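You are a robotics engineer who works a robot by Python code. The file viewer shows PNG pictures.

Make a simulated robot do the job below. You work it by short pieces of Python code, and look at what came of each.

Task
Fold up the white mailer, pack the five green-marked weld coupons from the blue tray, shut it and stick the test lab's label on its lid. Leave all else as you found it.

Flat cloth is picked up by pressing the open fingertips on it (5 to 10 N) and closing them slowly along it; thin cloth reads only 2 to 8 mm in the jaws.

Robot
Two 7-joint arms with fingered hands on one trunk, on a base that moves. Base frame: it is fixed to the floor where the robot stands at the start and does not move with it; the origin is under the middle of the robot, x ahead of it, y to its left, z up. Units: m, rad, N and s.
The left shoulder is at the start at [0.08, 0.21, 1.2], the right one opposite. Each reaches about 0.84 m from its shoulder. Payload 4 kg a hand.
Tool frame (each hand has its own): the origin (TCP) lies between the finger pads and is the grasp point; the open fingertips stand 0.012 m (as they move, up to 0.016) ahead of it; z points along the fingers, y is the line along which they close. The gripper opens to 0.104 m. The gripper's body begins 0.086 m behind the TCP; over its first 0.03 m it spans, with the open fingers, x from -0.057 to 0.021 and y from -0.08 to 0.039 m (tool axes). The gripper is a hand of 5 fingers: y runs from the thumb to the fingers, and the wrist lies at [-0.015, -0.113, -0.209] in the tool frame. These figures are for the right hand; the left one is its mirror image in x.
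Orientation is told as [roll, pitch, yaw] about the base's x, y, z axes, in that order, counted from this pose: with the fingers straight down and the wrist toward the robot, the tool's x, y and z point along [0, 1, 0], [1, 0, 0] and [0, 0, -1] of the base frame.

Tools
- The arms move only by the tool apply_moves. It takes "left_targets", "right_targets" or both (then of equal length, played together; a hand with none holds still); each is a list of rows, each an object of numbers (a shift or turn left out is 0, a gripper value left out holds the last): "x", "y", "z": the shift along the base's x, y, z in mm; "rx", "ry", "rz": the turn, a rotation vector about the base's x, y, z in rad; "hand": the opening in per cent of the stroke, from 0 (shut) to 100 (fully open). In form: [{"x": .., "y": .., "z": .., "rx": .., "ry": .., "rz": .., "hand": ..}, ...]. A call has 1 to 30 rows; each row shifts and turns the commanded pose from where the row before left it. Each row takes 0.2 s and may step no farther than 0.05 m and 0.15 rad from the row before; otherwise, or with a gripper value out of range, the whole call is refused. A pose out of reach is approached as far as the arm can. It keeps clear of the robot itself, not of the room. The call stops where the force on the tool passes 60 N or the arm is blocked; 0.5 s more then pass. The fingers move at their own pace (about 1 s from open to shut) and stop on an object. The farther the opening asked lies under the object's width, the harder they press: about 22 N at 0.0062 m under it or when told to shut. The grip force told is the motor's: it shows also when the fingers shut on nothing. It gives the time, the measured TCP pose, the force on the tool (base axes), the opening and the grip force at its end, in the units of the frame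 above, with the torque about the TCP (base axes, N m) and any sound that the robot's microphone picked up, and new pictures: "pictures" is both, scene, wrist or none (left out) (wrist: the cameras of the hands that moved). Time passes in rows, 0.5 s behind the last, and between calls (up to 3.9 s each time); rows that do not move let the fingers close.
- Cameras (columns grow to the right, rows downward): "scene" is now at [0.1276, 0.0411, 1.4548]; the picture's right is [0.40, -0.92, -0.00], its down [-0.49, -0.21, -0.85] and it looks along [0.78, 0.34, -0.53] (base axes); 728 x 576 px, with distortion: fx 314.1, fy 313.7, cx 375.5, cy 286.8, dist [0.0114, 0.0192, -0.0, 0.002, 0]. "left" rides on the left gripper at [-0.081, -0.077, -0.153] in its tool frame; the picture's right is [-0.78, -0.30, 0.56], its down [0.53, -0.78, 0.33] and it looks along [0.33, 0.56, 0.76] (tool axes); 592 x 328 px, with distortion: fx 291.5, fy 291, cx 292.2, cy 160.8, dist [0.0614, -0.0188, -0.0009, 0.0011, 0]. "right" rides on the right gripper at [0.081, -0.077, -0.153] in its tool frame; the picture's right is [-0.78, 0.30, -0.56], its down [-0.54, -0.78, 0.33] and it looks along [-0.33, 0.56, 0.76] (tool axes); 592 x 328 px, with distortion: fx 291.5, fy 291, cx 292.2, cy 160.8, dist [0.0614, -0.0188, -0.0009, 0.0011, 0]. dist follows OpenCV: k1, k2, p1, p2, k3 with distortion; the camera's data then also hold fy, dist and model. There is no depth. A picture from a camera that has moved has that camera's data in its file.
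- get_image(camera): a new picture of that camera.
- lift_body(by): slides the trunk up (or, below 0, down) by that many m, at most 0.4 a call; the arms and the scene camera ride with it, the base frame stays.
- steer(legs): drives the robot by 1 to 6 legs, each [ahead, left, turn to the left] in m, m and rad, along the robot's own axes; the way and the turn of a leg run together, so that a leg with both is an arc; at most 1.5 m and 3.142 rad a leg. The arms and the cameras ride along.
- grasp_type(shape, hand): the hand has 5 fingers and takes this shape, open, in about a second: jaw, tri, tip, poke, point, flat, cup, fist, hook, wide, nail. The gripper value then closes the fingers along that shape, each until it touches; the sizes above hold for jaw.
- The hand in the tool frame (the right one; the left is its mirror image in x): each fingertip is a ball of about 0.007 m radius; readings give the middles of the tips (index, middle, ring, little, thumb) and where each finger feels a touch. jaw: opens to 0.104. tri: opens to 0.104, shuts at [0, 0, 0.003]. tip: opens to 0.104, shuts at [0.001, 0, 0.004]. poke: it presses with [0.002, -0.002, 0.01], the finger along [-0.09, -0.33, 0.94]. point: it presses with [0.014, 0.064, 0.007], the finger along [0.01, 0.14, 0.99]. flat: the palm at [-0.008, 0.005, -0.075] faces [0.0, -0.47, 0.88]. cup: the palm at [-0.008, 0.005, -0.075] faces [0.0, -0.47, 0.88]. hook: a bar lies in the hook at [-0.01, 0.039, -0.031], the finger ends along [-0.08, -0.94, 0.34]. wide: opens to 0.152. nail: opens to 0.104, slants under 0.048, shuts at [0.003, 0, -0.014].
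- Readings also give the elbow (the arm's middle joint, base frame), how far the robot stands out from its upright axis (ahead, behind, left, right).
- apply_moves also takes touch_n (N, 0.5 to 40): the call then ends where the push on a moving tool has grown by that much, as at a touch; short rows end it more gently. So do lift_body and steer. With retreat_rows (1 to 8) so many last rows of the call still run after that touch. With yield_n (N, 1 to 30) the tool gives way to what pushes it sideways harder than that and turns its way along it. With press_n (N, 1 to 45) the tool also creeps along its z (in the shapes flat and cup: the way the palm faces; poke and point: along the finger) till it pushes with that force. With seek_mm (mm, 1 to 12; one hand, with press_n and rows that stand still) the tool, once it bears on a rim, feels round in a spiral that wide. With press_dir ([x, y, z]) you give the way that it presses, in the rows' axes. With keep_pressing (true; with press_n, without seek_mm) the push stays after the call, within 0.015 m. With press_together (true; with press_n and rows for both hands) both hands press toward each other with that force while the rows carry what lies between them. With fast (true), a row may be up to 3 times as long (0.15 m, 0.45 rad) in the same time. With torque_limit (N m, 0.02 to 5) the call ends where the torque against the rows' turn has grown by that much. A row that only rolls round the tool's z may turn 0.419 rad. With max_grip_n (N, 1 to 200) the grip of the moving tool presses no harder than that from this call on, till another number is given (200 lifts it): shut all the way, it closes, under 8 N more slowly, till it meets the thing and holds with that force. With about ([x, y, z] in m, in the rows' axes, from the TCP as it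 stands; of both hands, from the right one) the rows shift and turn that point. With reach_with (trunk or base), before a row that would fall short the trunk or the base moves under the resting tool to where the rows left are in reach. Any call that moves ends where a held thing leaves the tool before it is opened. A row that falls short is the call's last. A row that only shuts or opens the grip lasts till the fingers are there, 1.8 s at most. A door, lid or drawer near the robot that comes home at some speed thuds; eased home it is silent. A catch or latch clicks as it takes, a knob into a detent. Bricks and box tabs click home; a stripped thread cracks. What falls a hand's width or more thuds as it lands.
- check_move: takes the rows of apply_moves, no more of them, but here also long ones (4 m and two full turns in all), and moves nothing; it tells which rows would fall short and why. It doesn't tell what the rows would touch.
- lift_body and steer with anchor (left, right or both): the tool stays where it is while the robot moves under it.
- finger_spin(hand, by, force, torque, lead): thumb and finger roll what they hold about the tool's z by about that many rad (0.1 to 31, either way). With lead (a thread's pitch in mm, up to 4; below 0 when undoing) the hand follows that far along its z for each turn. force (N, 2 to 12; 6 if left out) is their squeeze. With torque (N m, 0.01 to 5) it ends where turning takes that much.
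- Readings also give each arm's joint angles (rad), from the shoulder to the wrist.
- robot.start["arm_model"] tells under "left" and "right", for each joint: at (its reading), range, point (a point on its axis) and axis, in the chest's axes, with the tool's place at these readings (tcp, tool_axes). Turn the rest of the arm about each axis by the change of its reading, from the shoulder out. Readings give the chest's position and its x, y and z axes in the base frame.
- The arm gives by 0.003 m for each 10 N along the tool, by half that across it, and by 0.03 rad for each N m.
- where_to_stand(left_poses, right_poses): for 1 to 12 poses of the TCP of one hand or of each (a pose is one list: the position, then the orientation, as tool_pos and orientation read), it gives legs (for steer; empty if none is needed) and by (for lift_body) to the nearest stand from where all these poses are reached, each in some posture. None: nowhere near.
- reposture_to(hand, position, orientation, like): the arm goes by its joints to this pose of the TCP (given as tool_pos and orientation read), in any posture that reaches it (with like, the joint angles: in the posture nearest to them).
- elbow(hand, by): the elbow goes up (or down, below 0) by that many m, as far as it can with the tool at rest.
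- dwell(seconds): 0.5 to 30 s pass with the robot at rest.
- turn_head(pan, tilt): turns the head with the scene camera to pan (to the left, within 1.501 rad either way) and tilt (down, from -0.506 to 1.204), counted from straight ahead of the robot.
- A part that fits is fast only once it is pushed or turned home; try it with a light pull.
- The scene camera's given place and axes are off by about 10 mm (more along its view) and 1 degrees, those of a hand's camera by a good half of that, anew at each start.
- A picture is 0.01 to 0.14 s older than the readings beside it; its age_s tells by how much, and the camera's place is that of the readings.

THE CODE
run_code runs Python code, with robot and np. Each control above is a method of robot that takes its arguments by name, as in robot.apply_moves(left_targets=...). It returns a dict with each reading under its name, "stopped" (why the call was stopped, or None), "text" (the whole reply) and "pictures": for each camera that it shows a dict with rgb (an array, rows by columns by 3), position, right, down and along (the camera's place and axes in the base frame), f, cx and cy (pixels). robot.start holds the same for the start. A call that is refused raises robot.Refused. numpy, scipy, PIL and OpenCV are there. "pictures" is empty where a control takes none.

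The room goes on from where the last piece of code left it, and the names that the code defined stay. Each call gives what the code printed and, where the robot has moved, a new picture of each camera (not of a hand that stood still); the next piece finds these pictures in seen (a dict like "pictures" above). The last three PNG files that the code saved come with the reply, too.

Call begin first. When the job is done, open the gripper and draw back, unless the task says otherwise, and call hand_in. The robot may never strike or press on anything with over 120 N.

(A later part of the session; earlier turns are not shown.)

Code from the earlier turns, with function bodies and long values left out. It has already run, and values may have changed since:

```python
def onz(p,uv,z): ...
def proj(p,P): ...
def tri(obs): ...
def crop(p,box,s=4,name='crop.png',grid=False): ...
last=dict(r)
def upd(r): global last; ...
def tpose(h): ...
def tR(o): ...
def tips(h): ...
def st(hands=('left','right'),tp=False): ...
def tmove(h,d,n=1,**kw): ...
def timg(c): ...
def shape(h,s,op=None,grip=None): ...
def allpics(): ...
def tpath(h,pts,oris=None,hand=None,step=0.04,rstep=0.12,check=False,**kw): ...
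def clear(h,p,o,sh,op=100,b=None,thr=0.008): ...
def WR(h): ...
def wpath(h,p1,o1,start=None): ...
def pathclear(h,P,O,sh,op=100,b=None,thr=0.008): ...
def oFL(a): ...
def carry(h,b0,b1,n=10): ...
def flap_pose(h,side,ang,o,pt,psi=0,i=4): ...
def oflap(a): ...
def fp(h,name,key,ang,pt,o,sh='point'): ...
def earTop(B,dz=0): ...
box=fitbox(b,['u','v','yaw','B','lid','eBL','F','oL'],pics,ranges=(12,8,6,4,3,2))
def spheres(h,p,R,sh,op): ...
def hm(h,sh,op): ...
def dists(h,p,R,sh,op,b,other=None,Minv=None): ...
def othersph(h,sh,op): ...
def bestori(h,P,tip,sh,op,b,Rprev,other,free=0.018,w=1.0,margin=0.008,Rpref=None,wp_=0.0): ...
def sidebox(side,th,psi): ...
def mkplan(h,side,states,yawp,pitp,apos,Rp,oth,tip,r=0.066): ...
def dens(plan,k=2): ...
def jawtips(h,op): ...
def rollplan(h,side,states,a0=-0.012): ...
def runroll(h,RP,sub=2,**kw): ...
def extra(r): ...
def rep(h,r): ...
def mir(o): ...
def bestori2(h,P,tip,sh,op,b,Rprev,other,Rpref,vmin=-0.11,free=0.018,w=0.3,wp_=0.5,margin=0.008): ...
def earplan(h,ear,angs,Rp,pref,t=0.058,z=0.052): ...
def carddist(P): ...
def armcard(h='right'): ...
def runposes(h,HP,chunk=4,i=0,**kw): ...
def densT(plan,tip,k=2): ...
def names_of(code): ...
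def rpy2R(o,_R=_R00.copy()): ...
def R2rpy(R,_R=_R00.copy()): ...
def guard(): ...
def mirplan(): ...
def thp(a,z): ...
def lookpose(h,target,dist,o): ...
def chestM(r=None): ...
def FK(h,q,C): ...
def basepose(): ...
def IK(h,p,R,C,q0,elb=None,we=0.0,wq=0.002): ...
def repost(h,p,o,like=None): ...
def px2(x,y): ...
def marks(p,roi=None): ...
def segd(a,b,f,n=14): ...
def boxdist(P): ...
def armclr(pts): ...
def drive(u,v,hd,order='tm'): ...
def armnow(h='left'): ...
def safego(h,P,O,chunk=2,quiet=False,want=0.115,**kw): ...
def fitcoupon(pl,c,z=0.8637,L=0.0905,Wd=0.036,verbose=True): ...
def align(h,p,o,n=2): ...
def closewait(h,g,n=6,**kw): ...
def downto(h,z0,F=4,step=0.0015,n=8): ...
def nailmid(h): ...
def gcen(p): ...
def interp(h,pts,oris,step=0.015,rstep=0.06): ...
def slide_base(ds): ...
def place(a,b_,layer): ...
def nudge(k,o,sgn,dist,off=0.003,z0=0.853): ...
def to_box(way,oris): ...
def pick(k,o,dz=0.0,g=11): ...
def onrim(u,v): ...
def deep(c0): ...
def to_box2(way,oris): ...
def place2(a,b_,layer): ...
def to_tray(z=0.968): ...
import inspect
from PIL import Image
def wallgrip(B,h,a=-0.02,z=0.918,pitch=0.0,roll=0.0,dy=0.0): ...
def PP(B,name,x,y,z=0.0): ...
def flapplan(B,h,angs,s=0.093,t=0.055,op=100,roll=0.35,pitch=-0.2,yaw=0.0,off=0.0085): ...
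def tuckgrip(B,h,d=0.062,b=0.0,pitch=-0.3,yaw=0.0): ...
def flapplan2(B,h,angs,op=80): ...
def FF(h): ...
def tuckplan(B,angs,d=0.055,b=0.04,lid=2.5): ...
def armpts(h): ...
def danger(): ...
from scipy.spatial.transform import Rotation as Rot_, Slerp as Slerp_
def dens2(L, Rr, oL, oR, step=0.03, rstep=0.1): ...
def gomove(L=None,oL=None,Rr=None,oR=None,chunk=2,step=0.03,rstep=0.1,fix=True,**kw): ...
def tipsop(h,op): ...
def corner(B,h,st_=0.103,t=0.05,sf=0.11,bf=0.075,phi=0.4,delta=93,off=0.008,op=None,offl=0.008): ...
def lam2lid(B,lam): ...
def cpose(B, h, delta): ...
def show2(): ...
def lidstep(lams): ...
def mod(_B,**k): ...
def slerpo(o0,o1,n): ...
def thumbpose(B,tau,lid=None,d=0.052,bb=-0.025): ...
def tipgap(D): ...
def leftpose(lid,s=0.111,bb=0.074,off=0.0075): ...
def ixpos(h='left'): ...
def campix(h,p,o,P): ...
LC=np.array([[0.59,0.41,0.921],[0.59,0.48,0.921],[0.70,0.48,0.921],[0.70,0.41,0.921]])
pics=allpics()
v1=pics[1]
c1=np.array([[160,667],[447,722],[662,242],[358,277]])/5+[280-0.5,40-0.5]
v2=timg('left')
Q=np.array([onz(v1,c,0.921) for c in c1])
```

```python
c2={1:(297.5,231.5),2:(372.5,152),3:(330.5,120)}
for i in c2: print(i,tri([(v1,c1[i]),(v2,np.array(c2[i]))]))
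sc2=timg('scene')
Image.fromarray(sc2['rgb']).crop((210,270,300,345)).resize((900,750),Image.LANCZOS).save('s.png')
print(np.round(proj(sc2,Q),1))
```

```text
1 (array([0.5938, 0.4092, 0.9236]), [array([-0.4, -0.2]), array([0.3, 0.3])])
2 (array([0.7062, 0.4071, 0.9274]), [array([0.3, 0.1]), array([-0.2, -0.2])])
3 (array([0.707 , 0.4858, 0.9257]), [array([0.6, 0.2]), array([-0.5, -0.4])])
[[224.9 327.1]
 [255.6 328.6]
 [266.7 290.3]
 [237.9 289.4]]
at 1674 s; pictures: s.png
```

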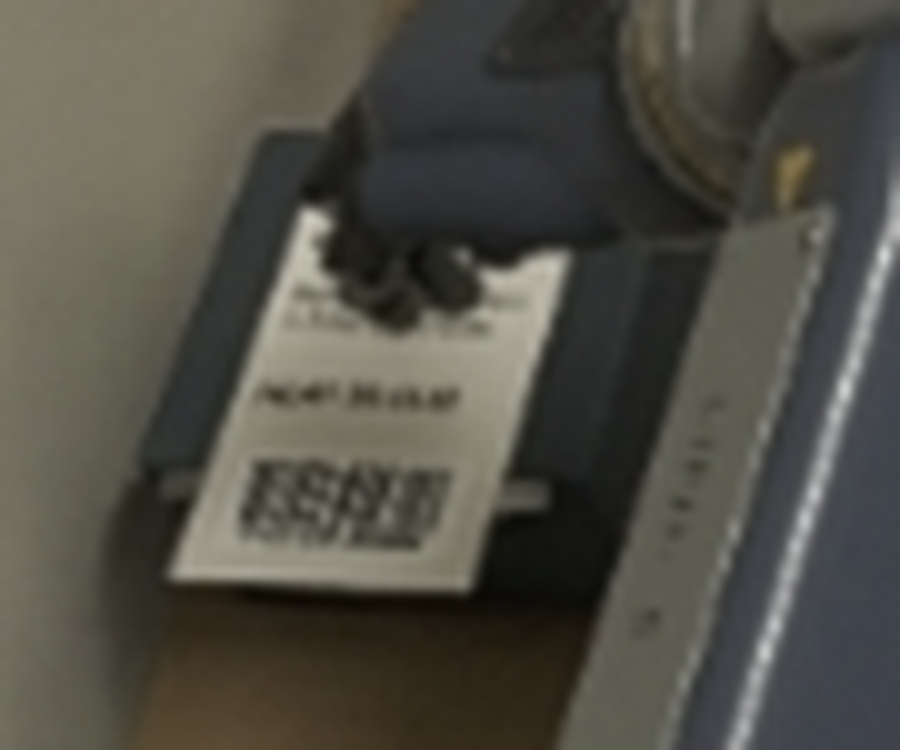

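```python
r=gomove([np.array([0.54,0.33,1.04])],[[0,-0.5,0.3]]); st(('left',))
C=chestM()
def Cat(u,v,z,hd=0.0):
    M=np.eye(4); M[:3,:3]=Rot_.from_euler('z',hd).as_matrix(); M[:3,3]=[u,v,z]; return M
pk=np.array([0.6005,0.44,0.925]); ok=[0,-1.45,0.2]
ppl=np.array([0.665,0.07,0.975]); opl=[0,-1.1,0.22]
q0=np.array([0,-0.3,0.1,1.6,0.0,0.0,0.0])
for (u,v) in ((0.117,0.078),(0.05,0.078),(0.05,0.02)):
  for z in (1.30,1.22,1.14,1.08):
    for nm,p,o in (('pre',pk+[-0.05,-0.01,0],ok),('pick',pk,ok),('up',pk+[-0.02,-0.02,0.06],[0,-1.2,0.2])):
        q,J,e1,e2=IK('left',p,tR(o),Cat(u,v,z),q0)
        print(u,v,z,nm,q.round(2),'elb',J[3].round(2),'wr',J[5].round(2),round(e1,3),round(e2,3))
```

```text
t 1678.8 stopped None
left jaw p [0.5396 0.3296 1.0406] o [ 0.002 -0.5    0.305] F [ 0.2  0.  -0.2] w 0.0517 g 0.1 q [-0.36, -0.511, 0.211, 2.042, -0.731, -0.613, 0.948] elb [0.048 0.337 1.159]
   left joints allow a turn about the tool's z of : [1.047, -1.92]
   stops so far : 1
0.117 0.078 1.3 pre [ 0.01 -0.2   0.46  1.07 -0.19  1.24  0.27] elb [0.12 0.28 1.01] wr [0.33 0.4  0.84] 0.0 0.0
0.117 0.078 1.3 pick [ 0.19 -0.03  0.37  0.96 -0.32  1.22  0.31] elb [0.17 0.28 1.  ] wr [0.38 0.41 0.84] 0.0 0.0
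0.117 0.078 1.3 up [-0.1  -0.37  0.42  1.6  -0.1   0.6   0.25] elb [0.07 0.29 1.03] wr [0.35 0.39 0.96] 0.0 0.0
0.117 0.078 1.22 pre [-0.04 -0.35  0.43  1.45 -0.09  0.98  0.26] elb [0.08 0.28 0.94] wr [0.33 0.4  0.84] 0.0 0.0
0.117 0.078 1.22 pick [ 0.04 -0.17  0.43  1.35 -0.24  0.94  0.34] elb [0.13 0.28 0.93] wr [0.38 0.41 0.84] 0.0 0.0
0.117 0.078 1.22 up [-0.2  -0.42  0.52  1.88 -0.05  0.35  0.27] elb [0.06 0.31 0.95] wr [0.35 0.39 0.96] 0.0 0.0
0.117 0.078 1.14 pre [-0.07 -0.43  0.47  1.76 -0.07  0.74  0.29] elb [0.05 0.29 0.87] wr [0.33 0.4  0.84] 0.0 0.0
0.117 0.078 1.14 pick [-0.05 -0.23  0.49  1.66 -0.24  0.68  0.4 ] elb [0.11 0.28 0.85] wr [0.38 0.41 0.84] 0.0 0.0
0.117 0.078 1.14 up [-0.42 -0.43  0.74  2.12  0.1   0.07  0.2 ] elb [0.06 0.33 0.87] wr [0.35 0.39 0.96] 0.0 0.0
0.117 0.078 1.08 pre [-0.13 -0.45  0.55  1.96 -0.06  0.55  0.34] elb [0.05 0.3  0.82] wr [0.33 0.4  0.84] 0.0 0.0
0.117 0.078 1.08 pick [-0.16 -0.23  0.61  1.85 -0.3   0.49  0.5 ] elb [0.11 0.29 0.79] wr [0.38 0.41 0.84] 0.0 0.0
0.117 0.078 1.08 up [ 0.4  -0.16  0.16  2.26 -2.13  0.41  2.29] elb [0.13 0.26 0.79] wr [0.35 0.39 0.96] 0.0 0.0
0.05 0.078 1.3 pre [ 0.2  -0.    0.31  0.93 -0.29  1.2   0.26] elb [0.11 0.28 1.  ] wr [0.33 0.4  0.84] 0.0 0.0
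0.05 0.078 1.3 pick [ 0.34  0.16  0.16  0.76 -0.29  1.2   0.24] elb [0.16 0.29 1.  ] wr [0.38 0.41 0.84] 0.0 0.0
0.05 0.078 1.3 up [-0.   -0.13  0.37  1.46 -0.28  0.54  0.33] elb [0.07 0.28 1.01] wr [0.35 0.39 0.96] 0.0 0.0
0.05 0.078 1.22 pre [ 0.07 -0.13  0.37  1.33 -0.22  0.92  0.29] elb [0.07 0.28 0.93] wr [0.33 0.4  0.84] 0.0 0.0
0.05 0.078 1.22 pick [ 0.22  0.04  0.25  1.19 -0.3   0.9   0.32] elb [0.12 0.28 0.92] wr [0.38 0.41 0.84] 0.0 0.0
0.05 0.078 1.22 up [-0.25 -0.16  0.59  1.73 -0.37  0.28  0.48] elb [0.06 0.29 0.93] wr [0.35 0.39 0.96] 0.0 0.0
0.05 0.078 1.14 pre [-0.   -0.18  0.42  1.63 -0.24  0.66  0.36] elb [0.06 0.28 0.85] wr [0.33 0.4  0.84] 0.0 0.0
0.05 0.078 1.14 pick [ 0.18  0.    0.27  1.49 -0.37  0.65  0.43] elb [0.11 0.28 0.84] wr [0.38 0.41 0.84] 0.0 0.0
0.05 0.078 1.14 up [-0.21 -0.08  0.6   1.95 -1.74  0.18  1.84] elb [0.09 0.28 0.84] wr [0.35 0.39 0.96] 0.0 0.0
0.05 0.078 1.08 pre [-0.08 -0.17  0.5   1.82 -0.33  0.47  0.48] elb [0.06 0.28 0.79] wr [0.33 0.4  0.84] 0.0 0.0
0.05 0.078 1.08 pick [ 0.21  0.02  0.25  1.67 -0.52  0.47  0.6 ] elb [0.12 0.28 0.78] wr [0.38 0.41 0.84] 0.0 0.0
0.05 0.078 1.08 up [ 0.24  0.05  0.19  2.07  0.7  -0.36 -0.62] elb [0.13 0.28 0.78] wr [0.35 0.39 0.96] 0.0 0.0
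0.05 0.02 1.3 pre [ 0.49  0.11  0.27  0.82 -0.51  1.26  0.44] elb [0.14 0.23 1.  ] wr [0.33 0.4  0.84] 0.0 0.0
0.05 0.02 1.3 pick [ 0.56  0.28  0.11  0.63 -0.44  1.26  0.36] elb [0.18 0.26 1.01] wr [0.38 0.41 0.84] 0.0 0.0
0.05 0.02 1.3 up [ 0.21 -0.03  0.41  1.37 -0.69  0.64  0.72] elb [0.1  0.22 1.  ] wr [0.35 0.39 0.96] 0.0 0.0
0.05 0.02 1.22 pre [ 0.28 -0.01  0.42  1.24 -0.51  0.99  0.56] elb [0.11 0.22 0.92] wr [0.33 0.4  0.84] 0.0 0.0
0.05 0.02 1.22 pick [ 0.45  0.14  0.21  1.08 -0.5   0.97  0.51] elb [0.15 0.24 0.92] wr [0.38 0.41 0.84] 0.0 0.0
0.05 0.02 1.22 up [ 0.18 -0.03  0.43  1.65 -1.02  0.47  1.1 ] elb [0.1  0.22 0.92] wr [0.35 0.39 0.96] 0.0 0.0
0.05 0.02 1.14 pre [ 0.19 -0.06  0.48  1.54 -0.59  0.76  0.72] elb [0.1  0.21 0.84] wr [0.33 0.4  0.84] 0.0 0.0
0.05 0.02 1.14 pick [ 0.42  0.1   0.23  1.39 -0.61  0.73  0.69] elb [0.14 0.23 0.84] wr [0.38 0.41 0.84] 0.0 0.0
0.05 0.02 1.14 up [ 0.3   0.04  0.34  1.86 -1.64  0.42  1.76] elb [0.12 0.22 0.84] wr [0.35 0.39 0.96] 0.0 0.0
0.05 0.02 1.08 pre [ 0.22 -0.04  0.47  1.72 -0.77  0.61  0.94] elb [0.1  0.21 0.78] wr [0.33 0.4  0.84] 0.0 0.0
0.05 0.02 1.08 pick [ 0.47  0.12  0.17  1.58 -0.77  0.57  0.89] elb [0.14 0.23 0.78] wr [0.38 0.41 0.84] 0.0 0.0
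0.05 0.02 1.08 up [ 0.41  0.15  0.23  1.97  1.06 -0.5  -0.91] elb [0.15 0.24 0.78] wr [0.35 0.39 0.96] 0.0 0.0
at 1679 s; pictures: scene, left
```

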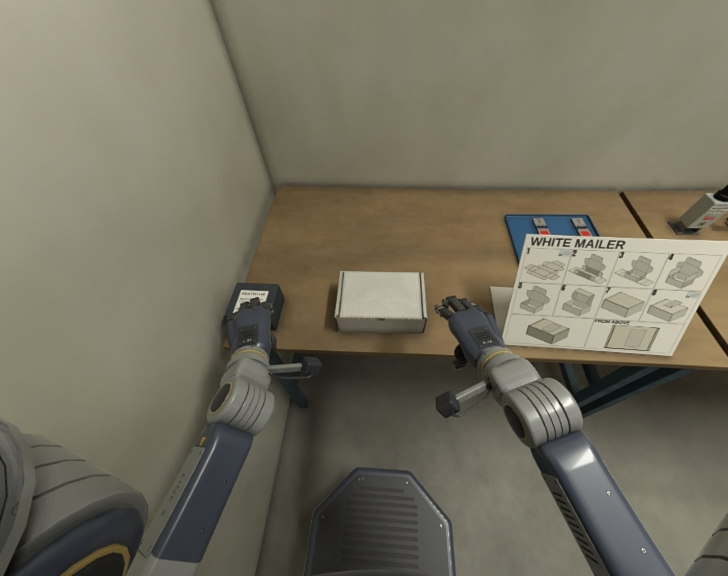

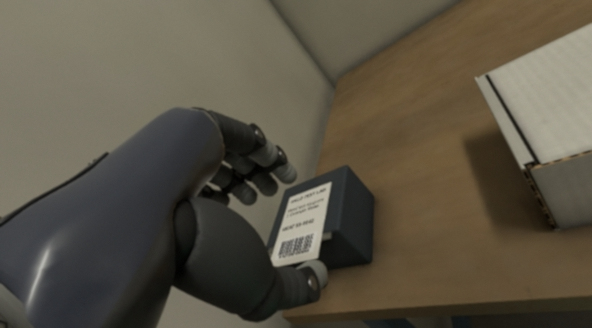

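```python
C=chestM(); DZ=1.26-C[2,3]
ppre=np.array([0.51,0.385,0.945])
qt,J,e1,e2=IK('left',ppre,tR(ok),Cat(C[0,3],C[1,3],1.26,-0.008),np.array([0,-0.3,0.4,1.4,-0.1,1.0,0.25]))
print(DZ,qt.round(2),J[3].round(2),e1)
q0=np.array(last['left_joint angles'])
for f in np.linspace(0,1,6):
    p,R,J=FK('left',q0+(qt-q0)*f,C); print(round(f,1),p.round(3),R[:,2].round(2),'elb',J[3].round(3),'wr',J[5].round(3))
for pp in (ppre,pk+[-0.04,-0.008,0],pk):
    print(clear('left',pp,ok,'tri',30,box,thr=0.03))
```

```text
-0.1524000000000001 [ 0.09 -0.5   0.23  1.47 -0.02  1.11  0.14] [0.04 0.27 1.01] 7.00394055711054e-08
0.0 [0.539 0.33  1.043] [ 0.46  0.14 -0.88] elb [0.048 0.34  1.16 ] wr [0.343 0.284 1.172]
0.2 [0.554 0.306 1.027] [ 0.55  0.03 -0.83] elb [0.044 0.326 1.16 ] wr [0.343 0.301 1.138]
0.4 [0.563 0.297 1.028] [ 0.68 -0.06 -0.73] elb [0.042 0.311 1.159] wr [0.338 0.318 1.105]
0.6 [0.562 0.308 1.045] [ 0.82 -0.07 -0.57] elb [0.041 0.297 1.159] wr [0.327 0.333 1.072]
0.8 [0.547 0.34  1.07 ] [ 0.93  0.01 -0.36] elb [0.042 0.282 1.158] wr [0.311 0.346 1.04 ]
1.0 [0.51  0.385 1.097] [ 0.97  0.2  -0.12] elb [0.043 0.268 1.158] wr [0.29  0.356 1.01 ]
[]
[('index', 'disp', 26), ('middle', 'disp', 28), ('thumb', 'disp', 23)]
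[('index', 'disp', 18), ('middle', 'disp', 18), ('ring', 'disp', 25), ('thumb', 'disp', -8)]
at 1679 s; pictures: none, as the robot has not moved
```

```python
r=repost('left',ppre+[0,0,-DZ],ok,qt); st(('left',)); print(danger())
r=gomove(Rr=[np.array([0.50,-0.03,1.16])],oR=[[0,-0.5,0.55]],fix=False)
r=robot.lift_body(by=float(DZ)); upd(r); print(r['stopped'],extra(r))
shape('left','tri',34,14)
r=robot.turn_head(pan=0.3,tilt=0.85); upd(r)
st(tp=True); print(danger(),chestM()[:3,3])
```

```text
Traceback (most recent call last):
  File "code239", line 2, in <module>
    r=repost('left',ppre+[0,0,-DZ],ok,qt); st(('left',)); print(danger())
  File "code139", line 11, in repost
    return upd(robot.reposture_to(hand=h,position=[float(x) for x in W(p)],orientation=[float(x) for x in R2rpy(R)],**kw))
               ~~~~~~~~~~~~~~~~~~^^^^^^^^^^^^^^^^^^^^^^^^^^^^^^^^^^^^^^^^^^^^^^^^^^^^^^^^^^^^^^^^^^^^^^^^^^^^^^^^^^^^^^^^
Refused: it found no way there; nothing moved
at 1679 s; pictures: scene
```

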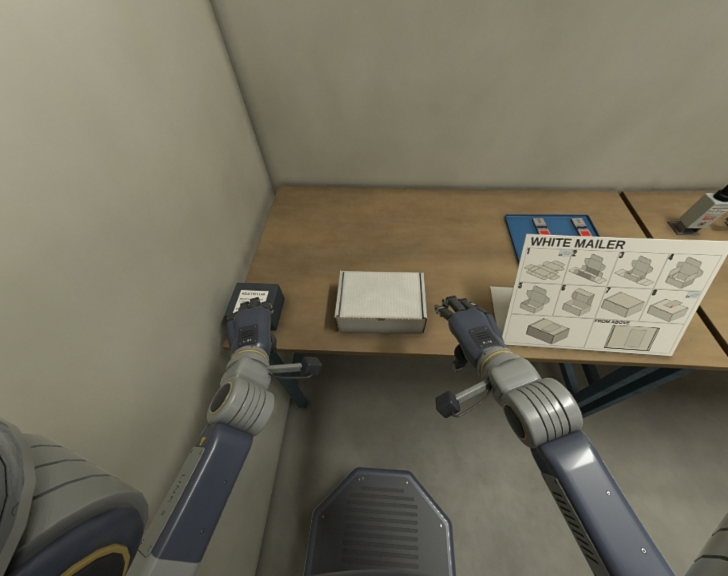

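```python
C=chestM(); q0=np.array(last['left_joint angles'])
# first line the wrist up (q5,q7 -> target), then swing q6 through zero
qm=q0.copy(); qm[[0,2,4,6]]=qt[[0,2,4,6]]; qm[1]=-0.5
Ps=[];Os=[]
for a_,b_,n in ((q0,qm,4),(qm,qt,8)):
    for f in np.arange(1,n+1)/n:
        p,R,J=FK('left',a_+(b_-a_)*f,C); Ps.append(p); Os.append(list(R2rpy(R))); print(p.round(3),np.round(Os[-1],2),J[3].round(2),J[5].round(2))
print(tpath('left',Ps,Os,check=True)[:300])
```

```text
[0.527 0.352 1.029] [ 0.02 -0.43  0.33] [0.04 0.32 1.16] [0.34 0.3  1.17]
[0.515 0.37  1.018] [ 0.03 -0.37  0.34] [0.04 0.3  1.16] [0.34 0.32 1.17]
[0.504 0.384 1.011] [ 0.02 -0.33  0.35] [0.04 0.29 1.16] [0.34 0.33 1.17]
[0.495 0.397 1.007] [ 0.01 -0.3   0.36] [0.04 0.27 1.16] [0.33 0.35 1.17]
[0.517 0.402 1.012] [ 0.   -0.45  0.34] [0.04 0.27 1.16] [0.33 0.35 1.15]
[0.534 0.405 1.02 ] [-0.01 -0.59  0.33] [0.04 0.27 1.16] [0.33 0.35 1.13]
[0.545 0.407 1.03 ] [-0.02 -0.73  0.32] [0.04 0.27 1.16] [0.33 0.36 1.11]
[0.55  0.406 1.042] [-0.03 -0.88  0.3 ] [0.04 0.27 1.16] [0.32 0.36 1.09]
[0.549 0.403 1.056] [-0.03 -1.02  0.29] [0.04 0.27 1.16] [0.32 0.36 1.07]
[0.542 0.399 1.07 ] [-0.04 -1.16  0.27] [0.04 0.27 1.16] [0.31 0.36 1.05]
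[0.529 0.393 1.084] [-0.03 -1.31  0.25] [0.04 0.27 1.16] [0.3  0.36 1.03]
[0.51  0.385 1.097] [-0.   -1.45  0.2 ] [0.04 0.27 1.16] [0.29 0.36 1.01]
every row is in reach
left fingertips at the last pose, as now bent (base frame): [[0.572, 0.298, 1.128], [0.572, 0.315, 1.128], [0.567, 0.332, 1.13], [0.555, 0.346, 1.133], [0.563, 0.304, 1.062]]
at 1679 s; pictures: scene
```

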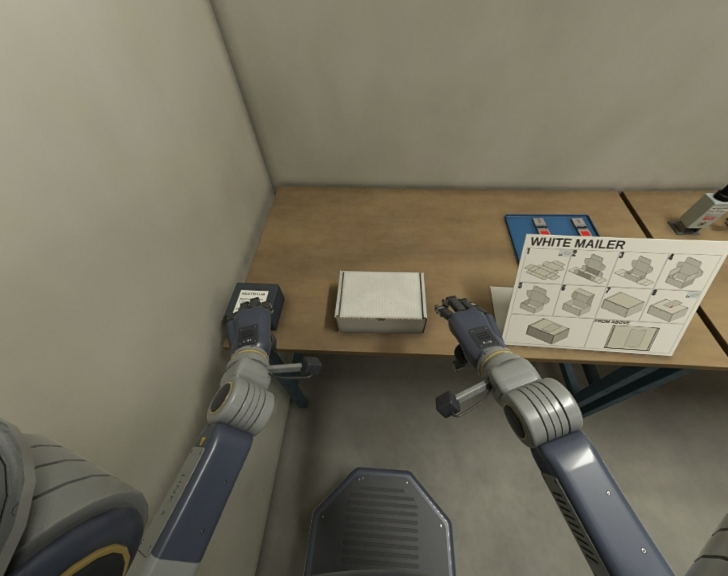

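```python
for i in range(0,12,2):
    r=gomove(Ps[i:i+2],Os[i:i+2],chunk=2)
    print(i,last['left_joint angles'],armpts('left')[3].round(3),danger())
    if r['stopped'] or danger(): break
st(('left',))
```

```text
0 [-0.452, -0.56, 0.408, 2.054, -0.438, -0.677, 0.77] [0.042 0.357 1.167] []
2 [-0.492, -0.637, 0.515, 2.051, -0.265, -0.656, 0.702] [0.029 0.37  1.18 ] []
4 [-0.169, -0.552, 0.354, 1.906, -0.618, -0.211, 0.857] [0.031 0.31  1.165] []
6 [0.468, -0.476, 0.038, 1.763, -0.756, 0.325, 0.747] [0.064 0.214 1.155] []
8 [0.529, -0.48, 0.037, 1.63, -0.452, 0.721, 0.456] [0.067 0.206 1.153] []
10 [0.555, -0.468, 0.059, 1.471, -0.358, 1.168, 0.382] [0.072 0.204 1.151] []
t 1687.3 stopped None
left jaw p [0.5087 0.3858 1.0968] o [-0.01  -1.457  0.208] F [ 0.4 -0.3  0.7] w 0.0517 g 0.1 q [0.555, -0.468, 0.059, 1.471, -0.358, 1.168, 0.382] elb [0.073 0.206 1.151]
   left joints allow a turn about the tool's z of : [2.967, 0.0]
   stops so far : 1
at 1687 s; pictures: scene, left
```

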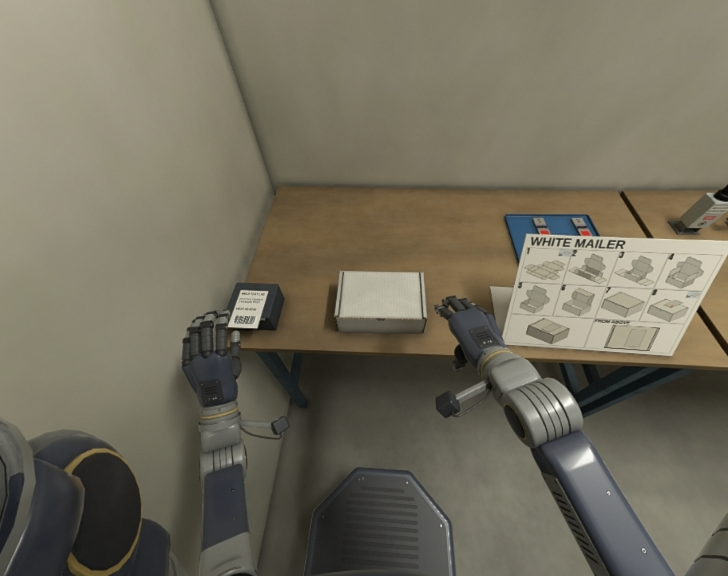

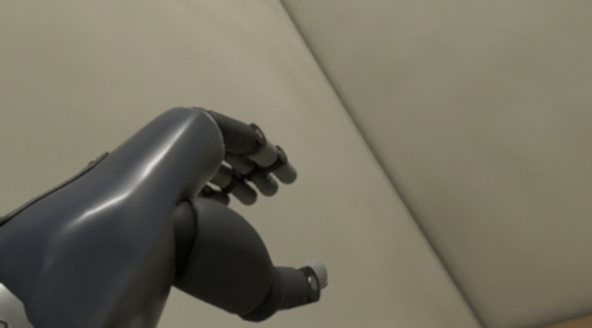

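```python
r=gomove(Rr=[np.array([0.52,0.03,1.15])],oR=[[0,-0.6,0.8]],fix=False)
r=robot.lift_body(by=float(DZ)); upd(r); print(r['stopped'],extra(r))
shape('left','tri',34,14)
r=robot.turn_head(pan=0.3,tilt=0.85); upd(r)
st(tp=True); print(danger(),chestM()[:3,3])
```

```text
None {'left hand out of reach, approached as far as the arm can': "row 1 (row 1: the arm would meet the robot's body; short by 0.084 m and 0.0 rad)", 'stops so far': 1}
t 1694.8 stopped None
left tri p [0.5101 0.3836 1.0267] o [-0.013 -1.454  0.214] F [-0.6 -0.6 -0.3] w 0.0359 g 0.0 q [0.559, -0.461, 0.056, 1.454, -0.36, 1.176, 0.38] elb [0.075 0.207 1.086]
[[0.5189 0.3765 1.0511]
 [0.5149 0.3942 1.0507]
 [0.4508 0.3972 1.0257]
 [0.442  0.4068 1.0258]
 [0.5095 0.3838 1.0002]]
right jaw p [0.5206 0.0287 1.0793] o [ 0.005 -0.601  0.8  ] F [0.3 0.1 1. ] w 0.1011 g 0.1 q [-1.189, -0.443, 0.915, 2.18, 0.909, -0.731, -0.545] elb [ 0.13  -0.259  1.08 ]
[[ 0.5514  0.0687  1.1099]
 [ 0.5649  0.0574  1.1091]
 [ 0.5739  0.046   1.1133]
 [ 0.5767  0.0247  1.1269]
 [ 0.487  -0.0057  1.0445]]
   stops so far : 1
[] [0.1232 0.0741 1.3445]
at 1695 s; pictures: scene, right, left
```

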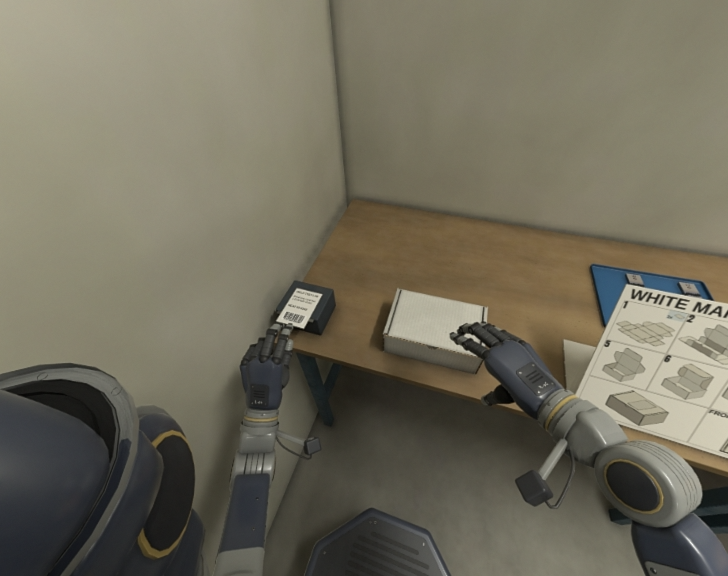

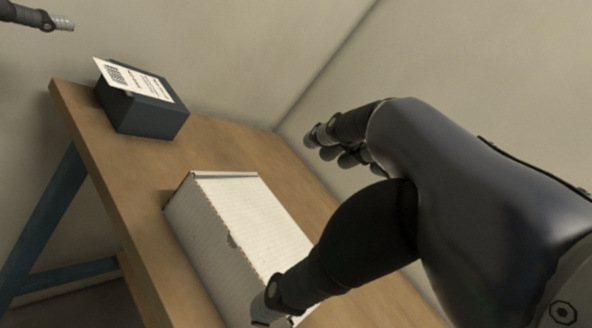

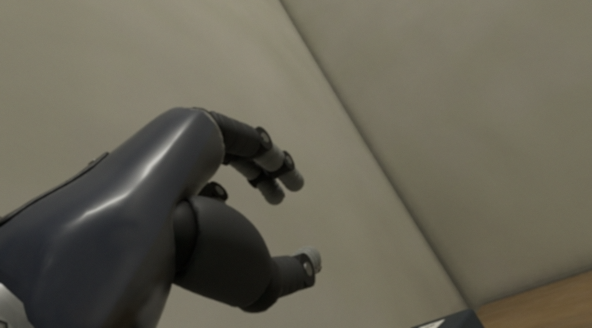

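```python
print(tpath('left',[np.array([0.53,0.41,0.97]),pk+[-0.05,-0.01,0],pk],[ok]*3,check=True)[:400])
q=np.array(last['left_joint angles'])
for p in (np.array([0.53,0.41,0.97]),pk+[-0.05,-0.01,0],pk):
    q,J,e1,e2=IK('left',p,tR(ok),chestM(),q); print(q.round(2),J[3].round(2),J[5].round(2),e1)
```

```text
every row is in reach
left fingertips at the last pose, as now bent (base frame): [[0.667, 0.336, 0.951], [0.666, 0.354, 0.951], [0.603, 0.367, 0.926], [0.596, 0.378, 0.926], [0.66, 0.344, 0.9]]
[ 0.56 -0.27  0.1   1.13 -0.39  1.3   0.37] [0.12 0.23 1.06] [0.31 0.38 0.88] 1.1027337198023865e-07
[ 0.58 -0.07  0.14  0.81 -0.44  1.44  0.34] [0.17 0.26 1.05] [0.33 0.4  0.84] 1.520060801229564e-07
[ 0.53  0.07  0.12  0.68 -0.39  1.4   0.29] [0.2  0.28 1.04] [0.38 0.41 0.84] 6.54011017864666e-08
at 1695 s; pictures: scene
```

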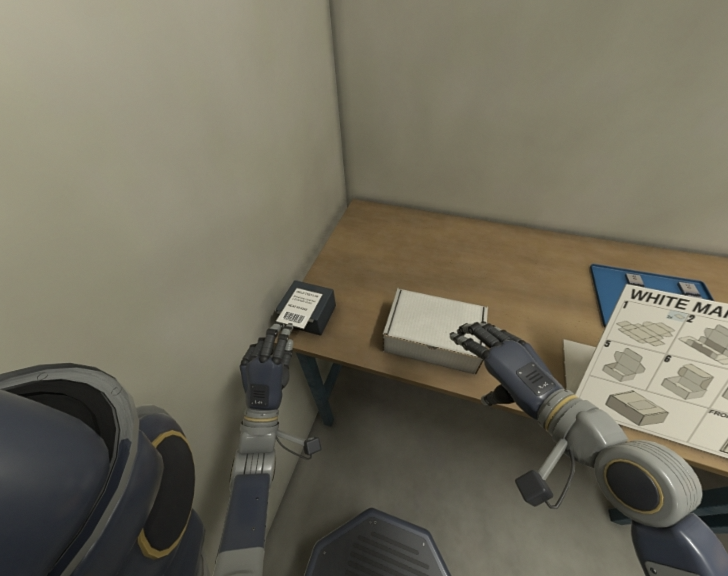

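```python
r=gomove([np.array([0.53,0.41,0.97]),pk+[-0.05,-0.01,0]],[ok]*2)
r=gomove(Rr=[np.array([0.55,0.12,1.03])],oR=[[0,-0.7,1.15]],fix=False)
st(tp=True); print(danger())
pics=allpics()
LQ=np.array([[0.5938,0.486,0.925],[0.593,0.408,0.925],[0.708,0.408,0.925],[0.708,0.486,0.925]])
from PIL import ImageDraw
def drawq(p,Q,box_,s,pts=None):
    im=Image.fromarray(p['rgb']).crop(box_).resize(((box_[2]-box_[0])*s,(box_[3]-box_[1])*s),Image.LANCZOS); d=ImageDraw.Draw(im)
    f=lambda X:[((x+0.5-box_[0])*s,(y+0.5-box_[1])*s) for x,y in proj(p,X)]
    if Q is not None:
        q=f(Q); d.line(q+q[:1],fill=(0,255,255))
    if pts is not None:
        for x,y in f(pts): d.ellipse([x-3,y-3,x+3,y+3],outline=(255,0,0))
    return im
drawq(pics[1],LQ,(150,80,450,328),3,tips('left')).save('l.png')
drawq(pics[2],LQ,(0,0,330,250),3,tips('left')).save('r.png')
```

```text
t 1700.4 stopped None
left tri p [0.548  0.4282 0.9244] o [-0.015 -1.448  0.217] F [-0.7 -0.9  0.3] w 0.0359 g 0.0 q [0.536, -0.101, 0.168, 0.84, -0.415, 1.428, 0.34] elb [0.165 0.255 1.046]
[[0.557  0.4211 0.9488]
 [0.553  0.4389 0.9483]
 [0.4887 0.4417 0.9237]
 [0.4799 0.4513 0.9238]
 [0.5473 0.4283 0.8979]]
right jaw p [0.5498 0.1189 1.0311] o [ 0.004 -0.705  1.152] F [-0.7 -2.   0.7] w 0.101 g 0.1 q [-1.47, 0.059, 1.344, 1.74, 1.166, -1.112, -1.248] elb [ 0.179 -0.12   1.043]
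[[0.5635 0.164  1.0667]
 [0.5801 0.158  1.0661]
 [0.5923 0.15   1.0701]
 [0.6017 0.1298 1.0822]
 [0.5317 0.0786 0.9915]]
   right joints allow a turn about the tool's z of : [5.411, -4.887]
   stops so far : 1
[]
at 1700 s; pictures: scene, right, left, l.png, r.png
```

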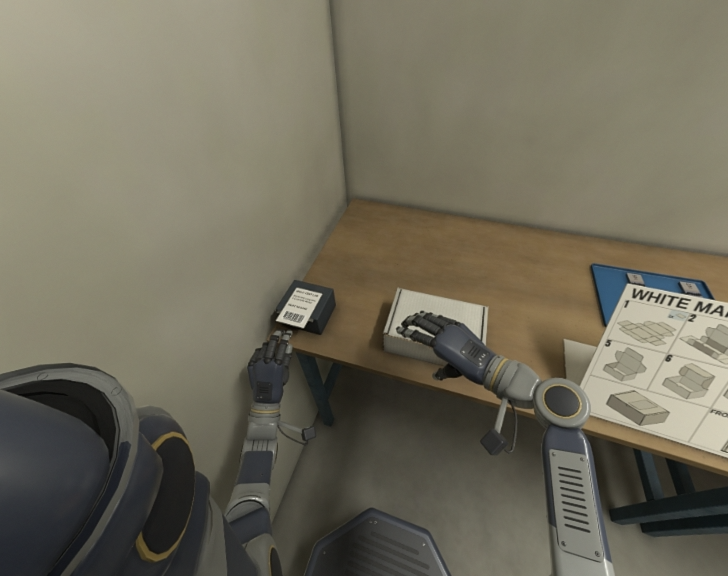

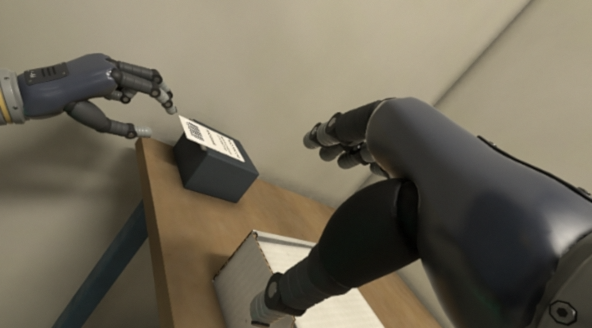

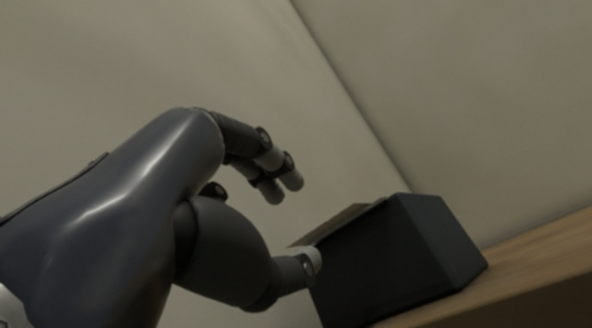

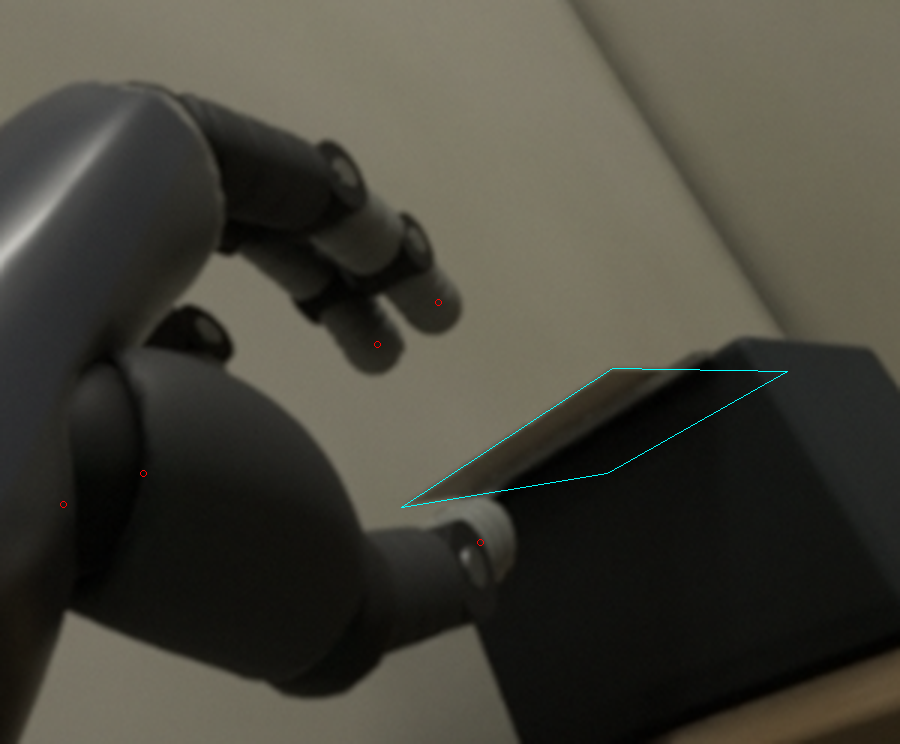

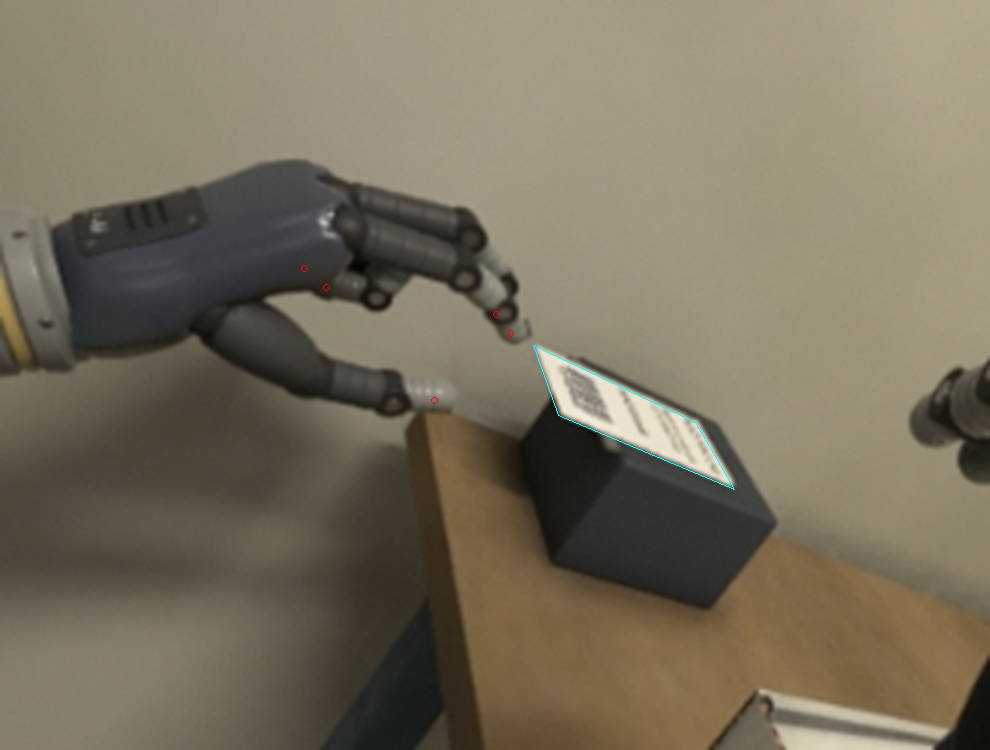

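```python
pk=np.array([0.602,0.441,0.9255])
r=gomove([pk+[-0.02,-0.004,0],pk],[ok]*2,step=0.015,touch_n=2.5)
r=robot.apply_moves(left_targets=[{'hand':12}]+[{}]*3); upd(r)
print(align('left',pk,ok))
st(('left',),tp=True); print(danger())
pics=allpics()
drawq(pics[1],LQ,(180,100,380,300),4,tips('left')).save('l.png')
drawq(pics[2],LQ,(100,50,300,220),5,tips('left')).save('r.png')
```

```text
None
t 1706.6 stopped None
left tri p [0.6019 0.441  0.9258] o [ 0.014 -1.441  0.19 ] F [ 0.7 -0.4 -0.3] w 0.0127 g 0.0 q [0.504, 0.049, 0.136, 0.721, -0.38, 1.375, 0.291] elb [0.201 0.278 1.042]
[[0.6096 0.4332 0.9387]
 [0.6056 0.4509 0.939 ]
 [0.5426 0.4544 0.9256]
 [0.5337 0.464  0.9258]
 [0.6036 0.4419 0.9116]]
   left joints allow a turn about the tool's z of : [2.967, -2.618]
   stops so far : 1
[]
at 1707 s; pictures: scene, left, l.png, r.png
```

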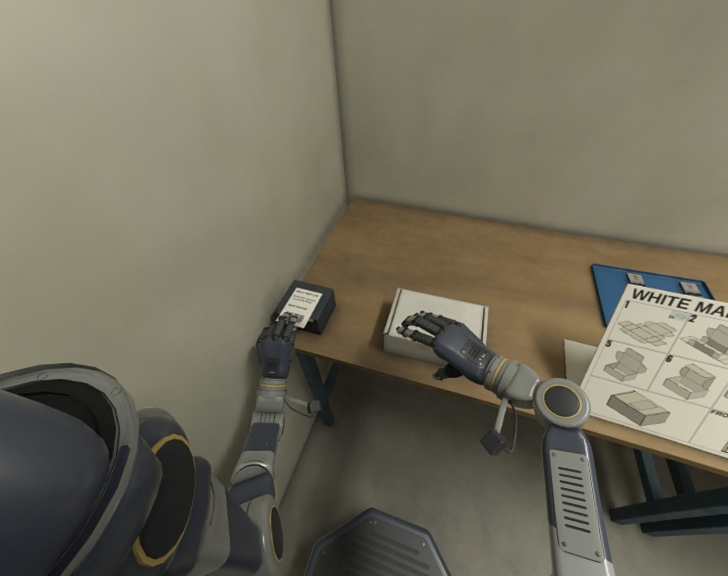

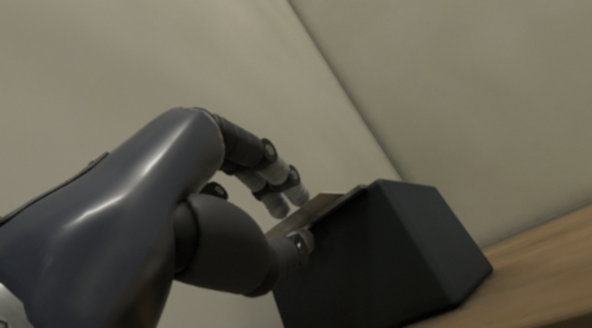

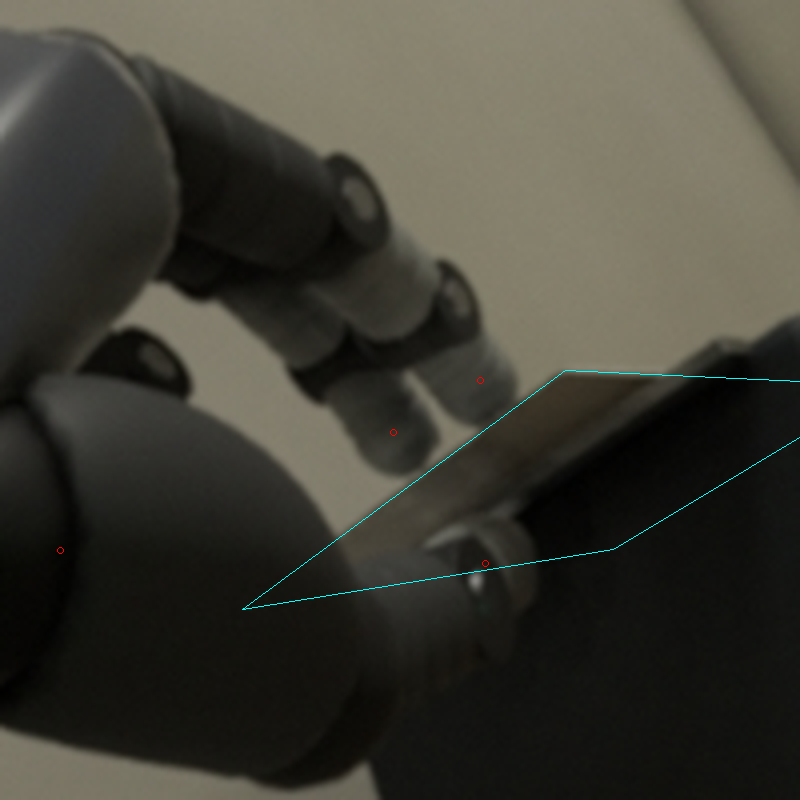

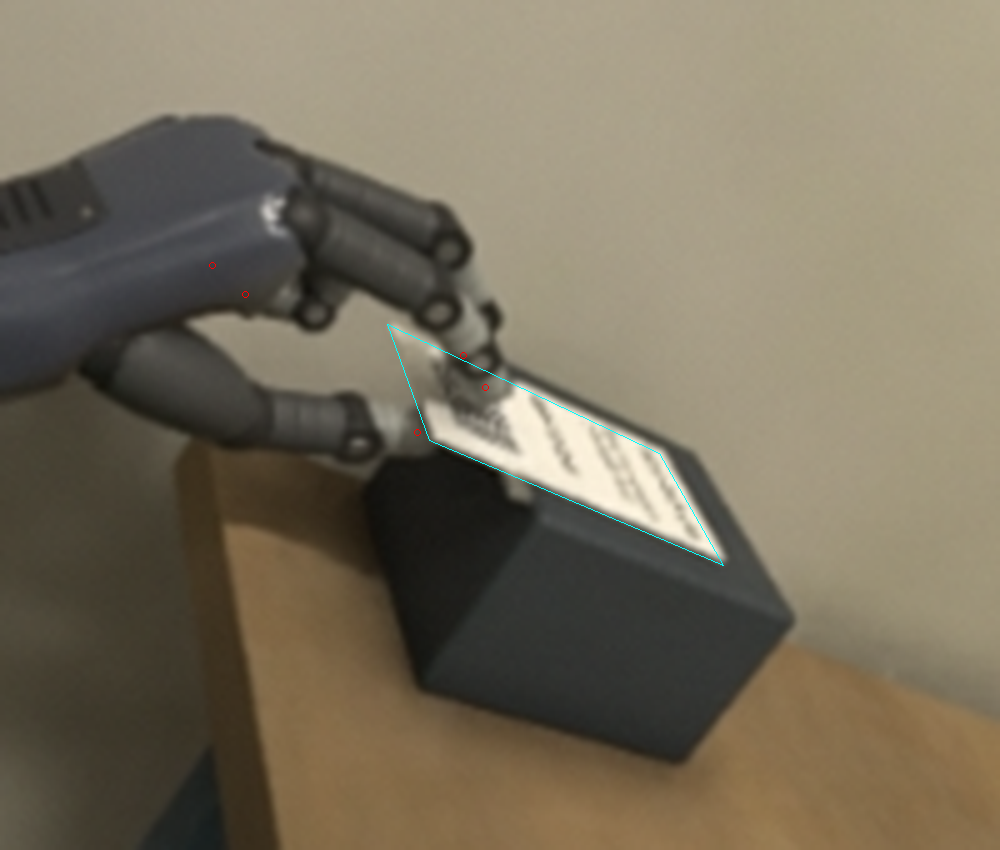

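```python
closewait('left',12); st(('left',),tp=True)
for k in range(5):
    r=tmove('left',[-0.002,0,0.003],1,touch_n=6)
    print(k,r['stopped'],FF('left').round(1),last['left_wrist_torque'],last['left_width'],last.get('left_touch'),{a:b_ for a,b_ in extra(r).items() if a!='stops so far'})
    if r['stopped'] or np.linalg.norm(FF('left'))>6: break
pics=allpics()
drawq(pics[1],LQ,(180,100,380,300),4,tips('left')).save('l.png')
drawq(pics[2],LQ,(100,50,300,220),5,tips('left')).save('r.png')
```

```text
t 1708.1 stopped None
left tri p [0.6034 0.4408 0.926 ] o [ 0.018 -1.442  0.187] F [2.  0.2 1.5] w 0.0002 g 11.5 q [0.504, 0.049, 0.136, 0.719, -0.379, 1.377, 0.29] elb [0.201 0.282 1.041]
[[0.61   0.4342 0.9304]
 [0.6063 0.4497 0.9304]
 [0.5387 0.4527 0.9275]
 [0.5308 0.4629 0.9275]
 [0.6047 0.4412 0.9197]]
   left_mean force : [0.33, -0.05, 0.72]
   left_touch : [[-0.0082, 0.0001, 0.0049], [0.008, -0.0004, 0.0034], None, None, [-0.0006, -0.001, 0.0007]]
   right_mean force : [0.01, -0.12, 0.16]
   left joints allow a turn about the tool's z of : [2.967, -2.618]
   stops so far : 1
0 None [-0.7 -0.2 -1.3] [0.06, -0.02, 0.01] 0.0002 [[-0.008, 0.0003, 0.0038], [0.008, 0.0, 0.0035], None, None, [-0.0008, -0.001, 0.0014]] {}
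1 None [ 0.2 -0.2 -0.1] [0.01, -0.01, -0.02] 0.0002 [[-0.0076, 0.0003, 0.004], [0.0088, -0.0005, 0.0037], None, None, [0.0004, -0.0006, 0.0015]] {}
2 None [ 0.4  0.7 -0.1] [0.0, 0.0, 0.05] 0.0002 [[-0.0086, 0.0001, 0.0034], [0.0095, 0.0001, 0.0042], None, None, [0.0001, -0.0009, 0.0018]] {}
3 None [-0.6  0.3  0. ] [0.01, 0.0, 0.0] 0.0002 [[-0.0082, -0.0013, 0.0044], [0.0088, -0.0006, 0.0037], None, None, [0.0001, -0.0011, 0.0016]] {}
4 None [-0.1  0.3  0.9] [-0.02, 0.0, 0.03] 0.0002 [[-0.0074, -0.0012, 0.0041], [0.0079, 0.0004, 0.0035], None, None, [-0.0003, -0.0008, 0.0016]] {}
at 1712 s; pictures: scene, left, l.png, r.png
```

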